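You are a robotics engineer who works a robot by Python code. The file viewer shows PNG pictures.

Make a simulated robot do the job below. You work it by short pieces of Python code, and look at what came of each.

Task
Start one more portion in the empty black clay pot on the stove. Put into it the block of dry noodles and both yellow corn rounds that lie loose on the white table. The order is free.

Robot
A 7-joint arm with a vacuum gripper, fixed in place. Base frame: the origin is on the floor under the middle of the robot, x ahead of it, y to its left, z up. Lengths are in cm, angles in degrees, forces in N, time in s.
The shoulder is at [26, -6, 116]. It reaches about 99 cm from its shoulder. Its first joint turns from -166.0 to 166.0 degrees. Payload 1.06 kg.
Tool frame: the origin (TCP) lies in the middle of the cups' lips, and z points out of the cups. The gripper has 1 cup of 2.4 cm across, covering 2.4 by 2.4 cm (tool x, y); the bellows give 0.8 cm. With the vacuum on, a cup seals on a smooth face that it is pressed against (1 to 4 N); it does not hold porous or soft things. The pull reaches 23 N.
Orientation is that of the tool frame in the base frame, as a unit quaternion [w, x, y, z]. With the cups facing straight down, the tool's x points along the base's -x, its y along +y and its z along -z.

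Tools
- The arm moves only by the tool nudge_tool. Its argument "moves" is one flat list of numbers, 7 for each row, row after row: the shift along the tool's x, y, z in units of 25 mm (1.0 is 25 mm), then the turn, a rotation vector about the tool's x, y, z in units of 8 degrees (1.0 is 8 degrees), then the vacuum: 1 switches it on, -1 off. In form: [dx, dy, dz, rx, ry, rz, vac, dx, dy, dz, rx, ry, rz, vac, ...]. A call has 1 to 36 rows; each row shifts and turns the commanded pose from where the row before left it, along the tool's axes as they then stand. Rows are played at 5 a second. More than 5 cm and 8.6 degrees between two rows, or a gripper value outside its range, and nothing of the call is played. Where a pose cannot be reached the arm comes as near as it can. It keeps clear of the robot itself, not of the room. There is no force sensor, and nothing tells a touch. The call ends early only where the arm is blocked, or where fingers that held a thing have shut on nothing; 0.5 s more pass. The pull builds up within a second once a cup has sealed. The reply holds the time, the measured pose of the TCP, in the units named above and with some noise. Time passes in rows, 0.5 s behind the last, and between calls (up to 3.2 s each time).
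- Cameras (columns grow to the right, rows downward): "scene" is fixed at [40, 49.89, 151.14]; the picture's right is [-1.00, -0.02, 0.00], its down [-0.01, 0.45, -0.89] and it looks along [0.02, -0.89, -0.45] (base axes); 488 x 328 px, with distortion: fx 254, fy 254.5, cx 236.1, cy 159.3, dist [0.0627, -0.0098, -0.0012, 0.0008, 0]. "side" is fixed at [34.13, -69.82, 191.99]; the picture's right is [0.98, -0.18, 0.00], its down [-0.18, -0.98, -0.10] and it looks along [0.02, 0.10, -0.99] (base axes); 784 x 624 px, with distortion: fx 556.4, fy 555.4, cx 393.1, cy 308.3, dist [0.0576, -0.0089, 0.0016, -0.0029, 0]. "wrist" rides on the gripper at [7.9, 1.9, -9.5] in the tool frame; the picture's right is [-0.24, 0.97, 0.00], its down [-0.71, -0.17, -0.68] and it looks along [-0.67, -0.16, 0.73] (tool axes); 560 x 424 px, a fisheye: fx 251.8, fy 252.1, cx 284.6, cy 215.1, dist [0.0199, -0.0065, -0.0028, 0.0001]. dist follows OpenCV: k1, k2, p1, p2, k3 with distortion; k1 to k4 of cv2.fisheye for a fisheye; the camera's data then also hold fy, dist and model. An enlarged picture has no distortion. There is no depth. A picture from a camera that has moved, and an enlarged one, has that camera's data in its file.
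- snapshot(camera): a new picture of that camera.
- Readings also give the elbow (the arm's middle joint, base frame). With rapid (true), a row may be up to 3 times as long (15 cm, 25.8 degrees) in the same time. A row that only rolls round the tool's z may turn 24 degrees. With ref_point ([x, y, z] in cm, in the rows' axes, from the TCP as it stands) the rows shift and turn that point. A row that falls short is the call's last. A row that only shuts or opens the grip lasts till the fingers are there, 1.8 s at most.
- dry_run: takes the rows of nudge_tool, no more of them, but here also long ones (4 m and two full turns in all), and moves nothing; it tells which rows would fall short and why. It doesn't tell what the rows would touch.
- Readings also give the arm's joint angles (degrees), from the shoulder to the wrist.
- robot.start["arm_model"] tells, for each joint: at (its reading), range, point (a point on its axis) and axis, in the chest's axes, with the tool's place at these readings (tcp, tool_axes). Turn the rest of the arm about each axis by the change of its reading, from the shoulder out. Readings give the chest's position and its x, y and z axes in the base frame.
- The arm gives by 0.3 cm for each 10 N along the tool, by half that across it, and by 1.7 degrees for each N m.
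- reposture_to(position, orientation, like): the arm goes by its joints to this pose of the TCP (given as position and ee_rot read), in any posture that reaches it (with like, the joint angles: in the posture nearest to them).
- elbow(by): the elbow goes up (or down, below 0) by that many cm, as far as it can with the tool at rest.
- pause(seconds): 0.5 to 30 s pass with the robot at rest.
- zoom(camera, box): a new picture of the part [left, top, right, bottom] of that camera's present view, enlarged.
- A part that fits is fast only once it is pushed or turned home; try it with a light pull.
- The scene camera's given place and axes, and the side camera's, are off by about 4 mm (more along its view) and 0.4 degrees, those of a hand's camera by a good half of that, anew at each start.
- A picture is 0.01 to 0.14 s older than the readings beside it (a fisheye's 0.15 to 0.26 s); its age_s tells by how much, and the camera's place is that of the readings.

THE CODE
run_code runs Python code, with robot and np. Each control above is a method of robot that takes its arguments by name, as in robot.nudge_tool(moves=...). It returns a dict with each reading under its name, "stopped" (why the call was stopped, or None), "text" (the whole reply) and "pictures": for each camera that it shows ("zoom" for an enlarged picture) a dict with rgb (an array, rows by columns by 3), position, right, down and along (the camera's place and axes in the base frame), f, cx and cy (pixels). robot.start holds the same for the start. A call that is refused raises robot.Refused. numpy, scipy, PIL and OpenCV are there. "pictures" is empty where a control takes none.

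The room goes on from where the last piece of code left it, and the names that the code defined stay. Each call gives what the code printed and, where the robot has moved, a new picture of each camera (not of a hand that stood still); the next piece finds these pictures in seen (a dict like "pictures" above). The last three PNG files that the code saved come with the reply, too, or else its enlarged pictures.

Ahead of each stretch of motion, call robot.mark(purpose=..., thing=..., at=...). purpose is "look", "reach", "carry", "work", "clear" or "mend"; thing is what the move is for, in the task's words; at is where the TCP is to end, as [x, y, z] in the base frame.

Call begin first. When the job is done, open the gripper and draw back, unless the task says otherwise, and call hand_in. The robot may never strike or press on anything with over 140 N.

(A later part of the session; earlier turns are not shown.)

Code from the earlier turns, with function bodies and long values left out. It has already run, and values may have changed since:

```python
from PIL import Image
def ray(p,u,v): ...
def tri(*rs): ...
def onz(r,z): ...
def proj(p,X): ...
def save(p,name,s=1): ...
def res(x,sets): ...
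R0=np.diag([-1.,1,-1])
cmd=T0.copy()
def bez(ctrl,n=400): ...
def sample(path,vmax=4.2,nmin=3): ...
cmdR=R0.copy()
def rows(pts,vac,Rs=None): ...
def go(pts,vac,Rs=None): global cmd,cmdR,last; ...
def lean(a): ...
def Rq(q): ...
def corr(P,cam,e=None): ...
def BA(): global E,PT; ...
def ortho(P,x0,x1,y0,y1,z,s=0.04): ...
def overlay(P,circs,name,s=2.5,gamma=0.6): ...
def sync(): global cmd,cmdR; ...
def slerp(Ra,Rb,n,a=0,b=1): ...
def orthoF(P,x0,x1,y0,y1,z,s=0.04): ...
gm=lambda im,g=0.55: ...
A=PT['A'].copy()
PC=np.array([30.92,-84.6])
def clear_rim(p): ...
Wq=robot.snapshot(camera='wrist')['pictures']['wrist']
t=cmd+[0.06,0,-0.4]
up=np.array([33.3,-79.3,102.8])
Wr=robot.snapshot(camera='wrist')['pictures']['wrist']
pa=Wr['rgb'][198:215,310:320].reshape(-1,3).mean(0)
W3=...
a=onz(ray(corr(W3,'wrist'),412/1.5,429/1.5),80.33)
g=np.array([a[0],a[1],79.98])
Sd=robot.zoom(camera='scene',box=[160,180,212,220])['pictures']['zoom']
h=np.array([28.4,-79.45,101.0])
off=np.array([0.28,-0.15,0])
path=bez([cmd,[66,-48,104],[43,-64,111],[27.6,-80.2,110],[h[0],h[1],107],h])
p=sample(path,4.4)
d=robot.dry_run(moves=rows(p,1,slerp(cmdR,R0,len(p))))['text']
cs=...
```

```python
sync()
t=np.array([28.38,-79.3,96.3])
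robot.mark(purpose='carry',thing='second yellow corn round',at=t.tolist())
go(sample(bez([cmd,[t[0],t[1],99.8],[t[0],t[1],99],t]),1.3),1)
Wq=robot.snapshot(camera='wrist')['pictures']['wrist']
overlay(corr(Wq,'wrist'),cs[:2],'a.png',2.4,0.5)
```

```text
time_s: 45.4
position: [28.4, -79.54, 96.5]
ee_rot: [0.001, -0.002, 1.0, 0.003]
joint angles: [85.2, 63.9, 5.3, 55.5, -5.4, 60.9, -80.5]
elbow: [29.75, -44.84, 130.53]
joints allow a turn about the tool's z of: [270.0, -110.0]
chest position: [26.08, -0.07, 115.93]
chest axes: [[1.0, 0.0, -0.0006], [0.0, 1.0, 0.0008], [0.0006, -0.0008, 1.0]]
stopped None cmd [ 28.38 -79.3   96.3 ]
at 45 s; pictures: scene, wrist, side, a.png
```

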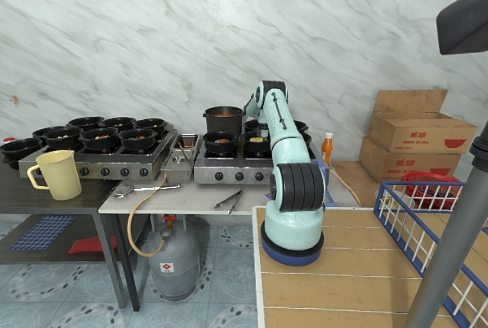

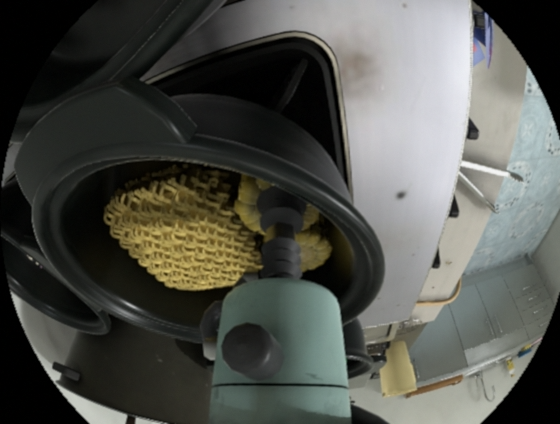

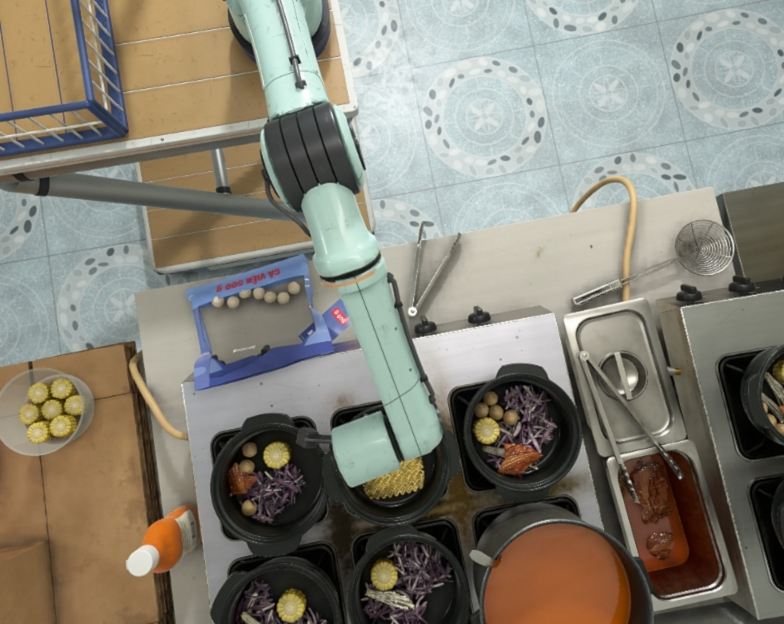

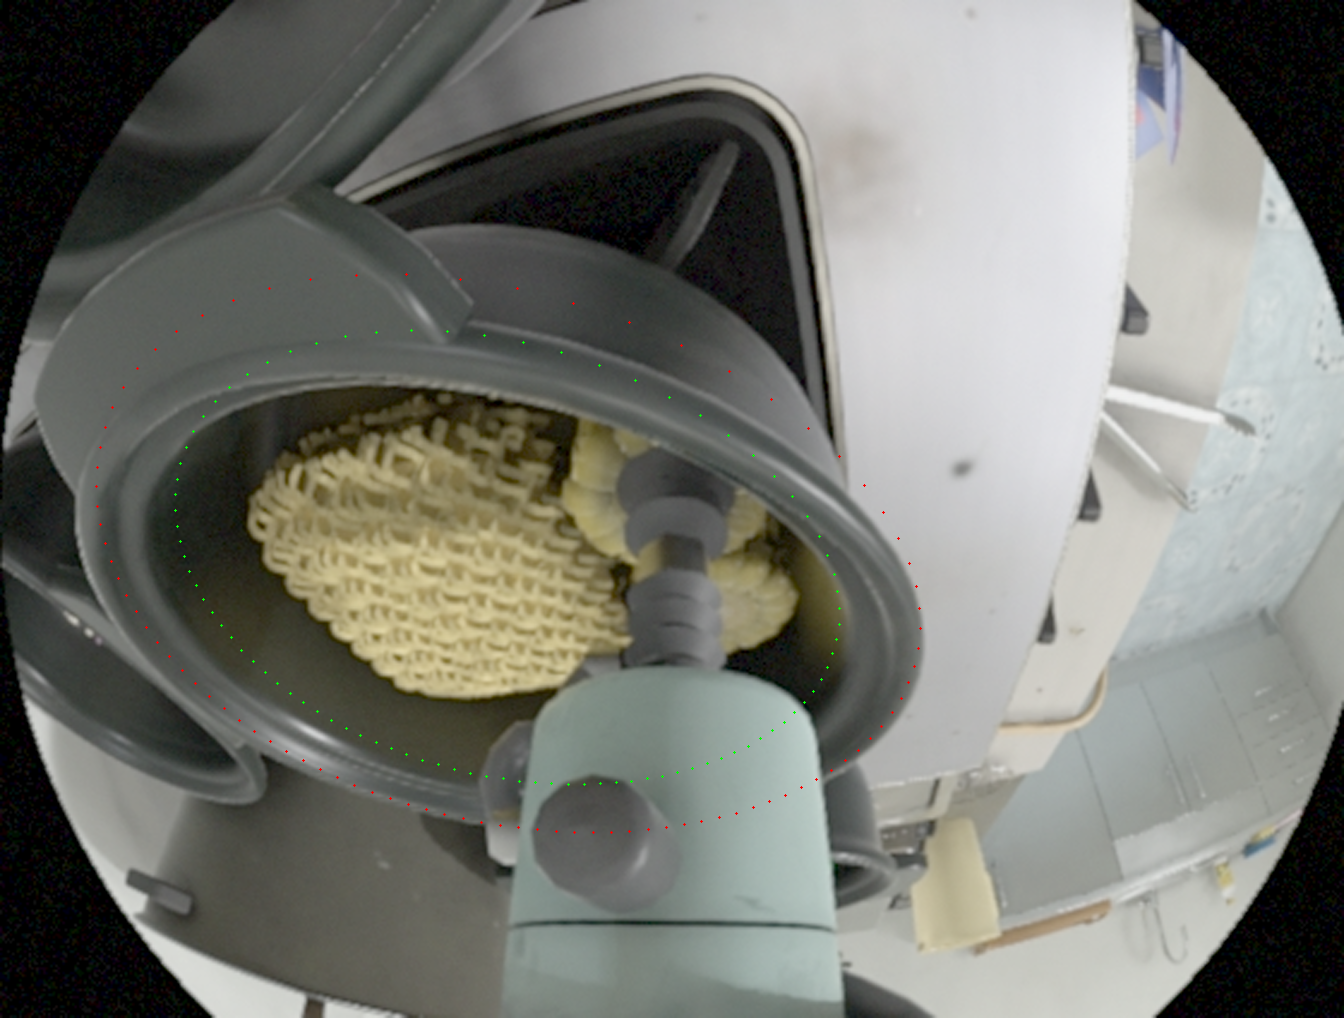

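```python
end=np.array([36,-56,118.])
robot.mark(purpose='clear',thing='second yellow corn round',at=end.tolist())
p=np.vstack([[cmd]*3,sample(bez([cmd,cmd+[0,0,8],cmd+[0,0,17],end]),4.2)])
go(p,-1)
D4=robot.zoom(camera='side',box=[300,380,480,540])['pictures']['zoom']
S4=robot.zoom(camera='scene',box=[225,115,295,165])['pictures']['zoom']
Image.fromarray(gm(D4['rgb'],0.7)).save('a.png');save(S4,'b.png',2)
now=robot.snapshot(camera='side')['pictures']['side']['rgb'].astype(int)
Image.fromarray(np.clip(np.abs(now-robot.start['pictures']['side']['rgb'].astype(int))*3,0,255).astype('u1')).save('c.png')
```

```text
time_s: 49.6
position: [35.77, -56.0, 117.92]
ee_rot: [0.001, -0.002, 1.0, 0.003]
joint angles: [72.9, 18.8, 2.0, 103.1, -0.8, 58.2, -70.9]
elbow: [30.86, -21.96, 153.78]
joints allow a turn about the tool's z of: [290.0, -110.0]
chest position: [26.22, -0.01, 115.97]
chest axes: [[1.0, 0.0, -0.0008], [0.0, 1.0, 0.001], [0.0008, -0.001, 1.0]]
stopped None cmd [ 36. -56. 118.]
at 50 s; pictures: scene, wrist, side, a.png, b.png, c.png
```

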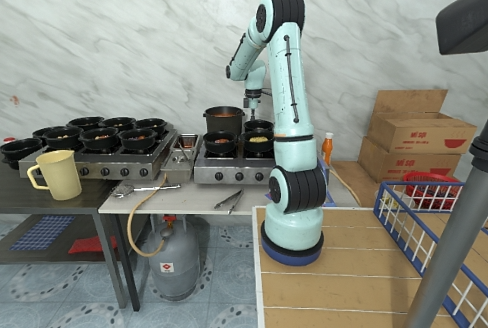

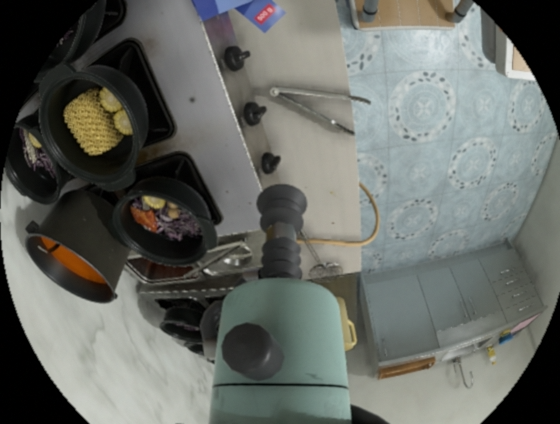

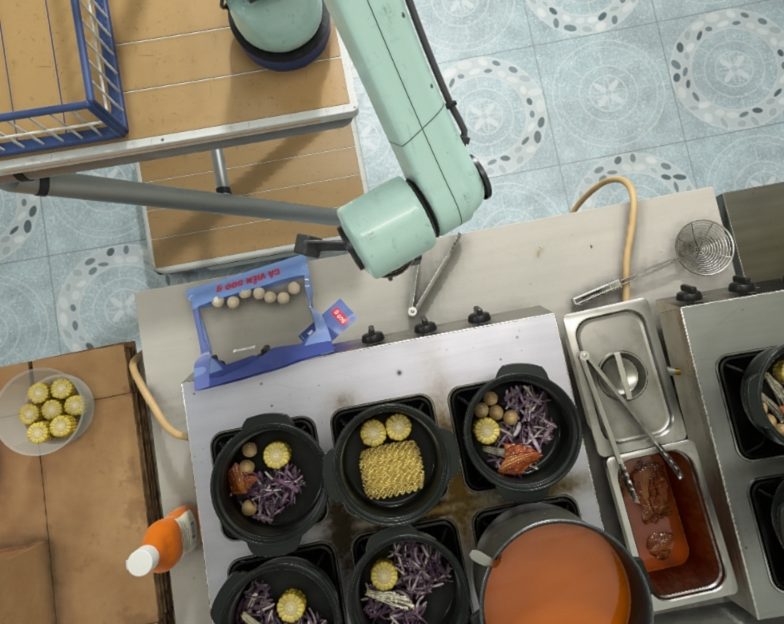

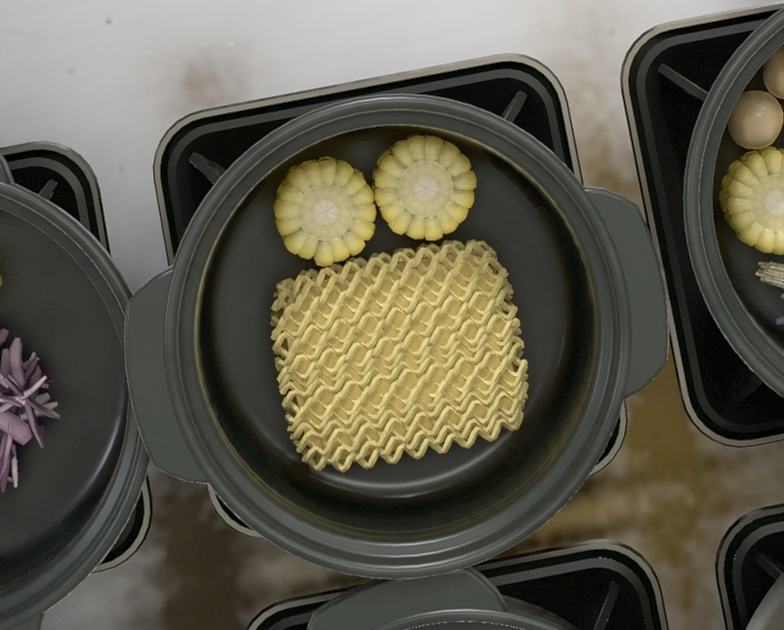

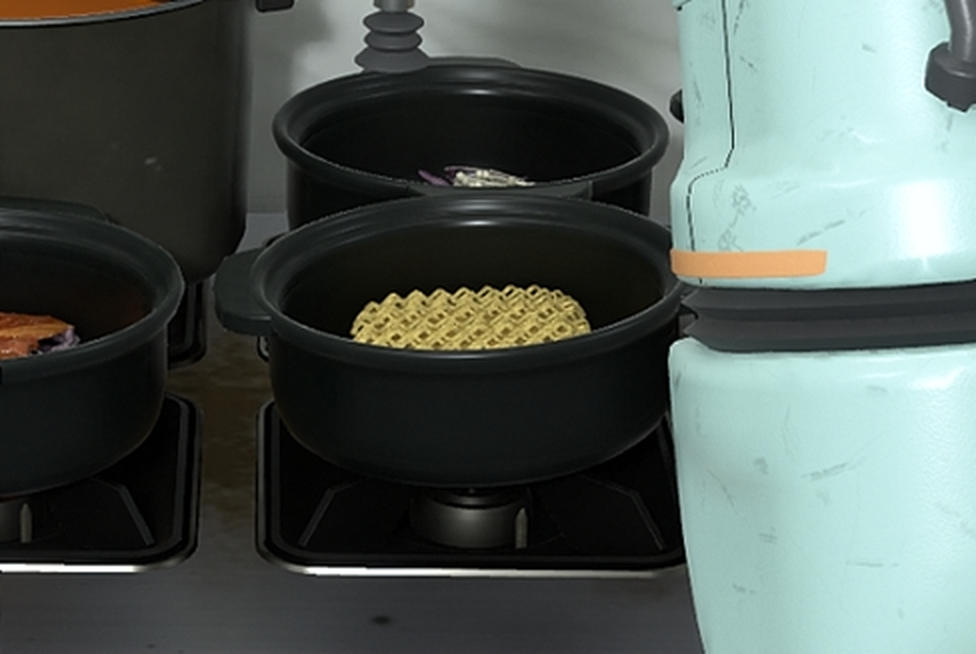

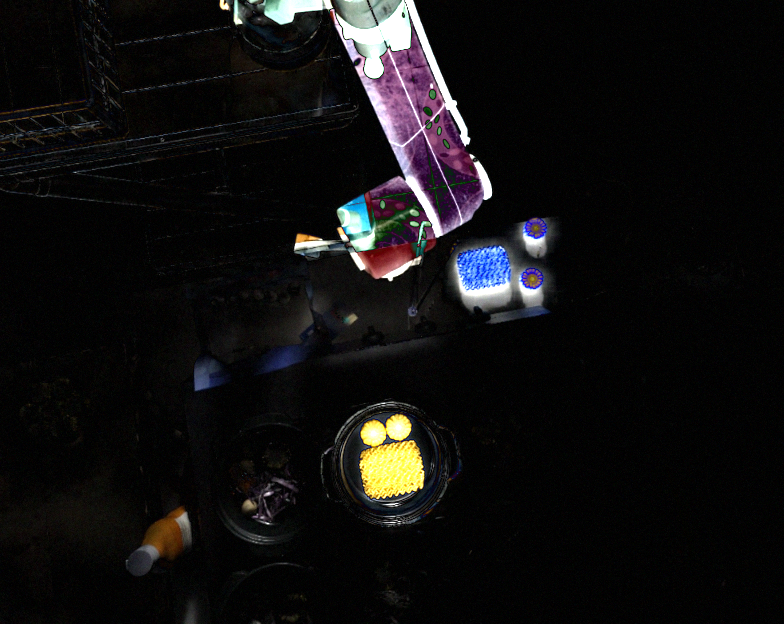

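Request:
hand_in()

```text
Handed in.
```

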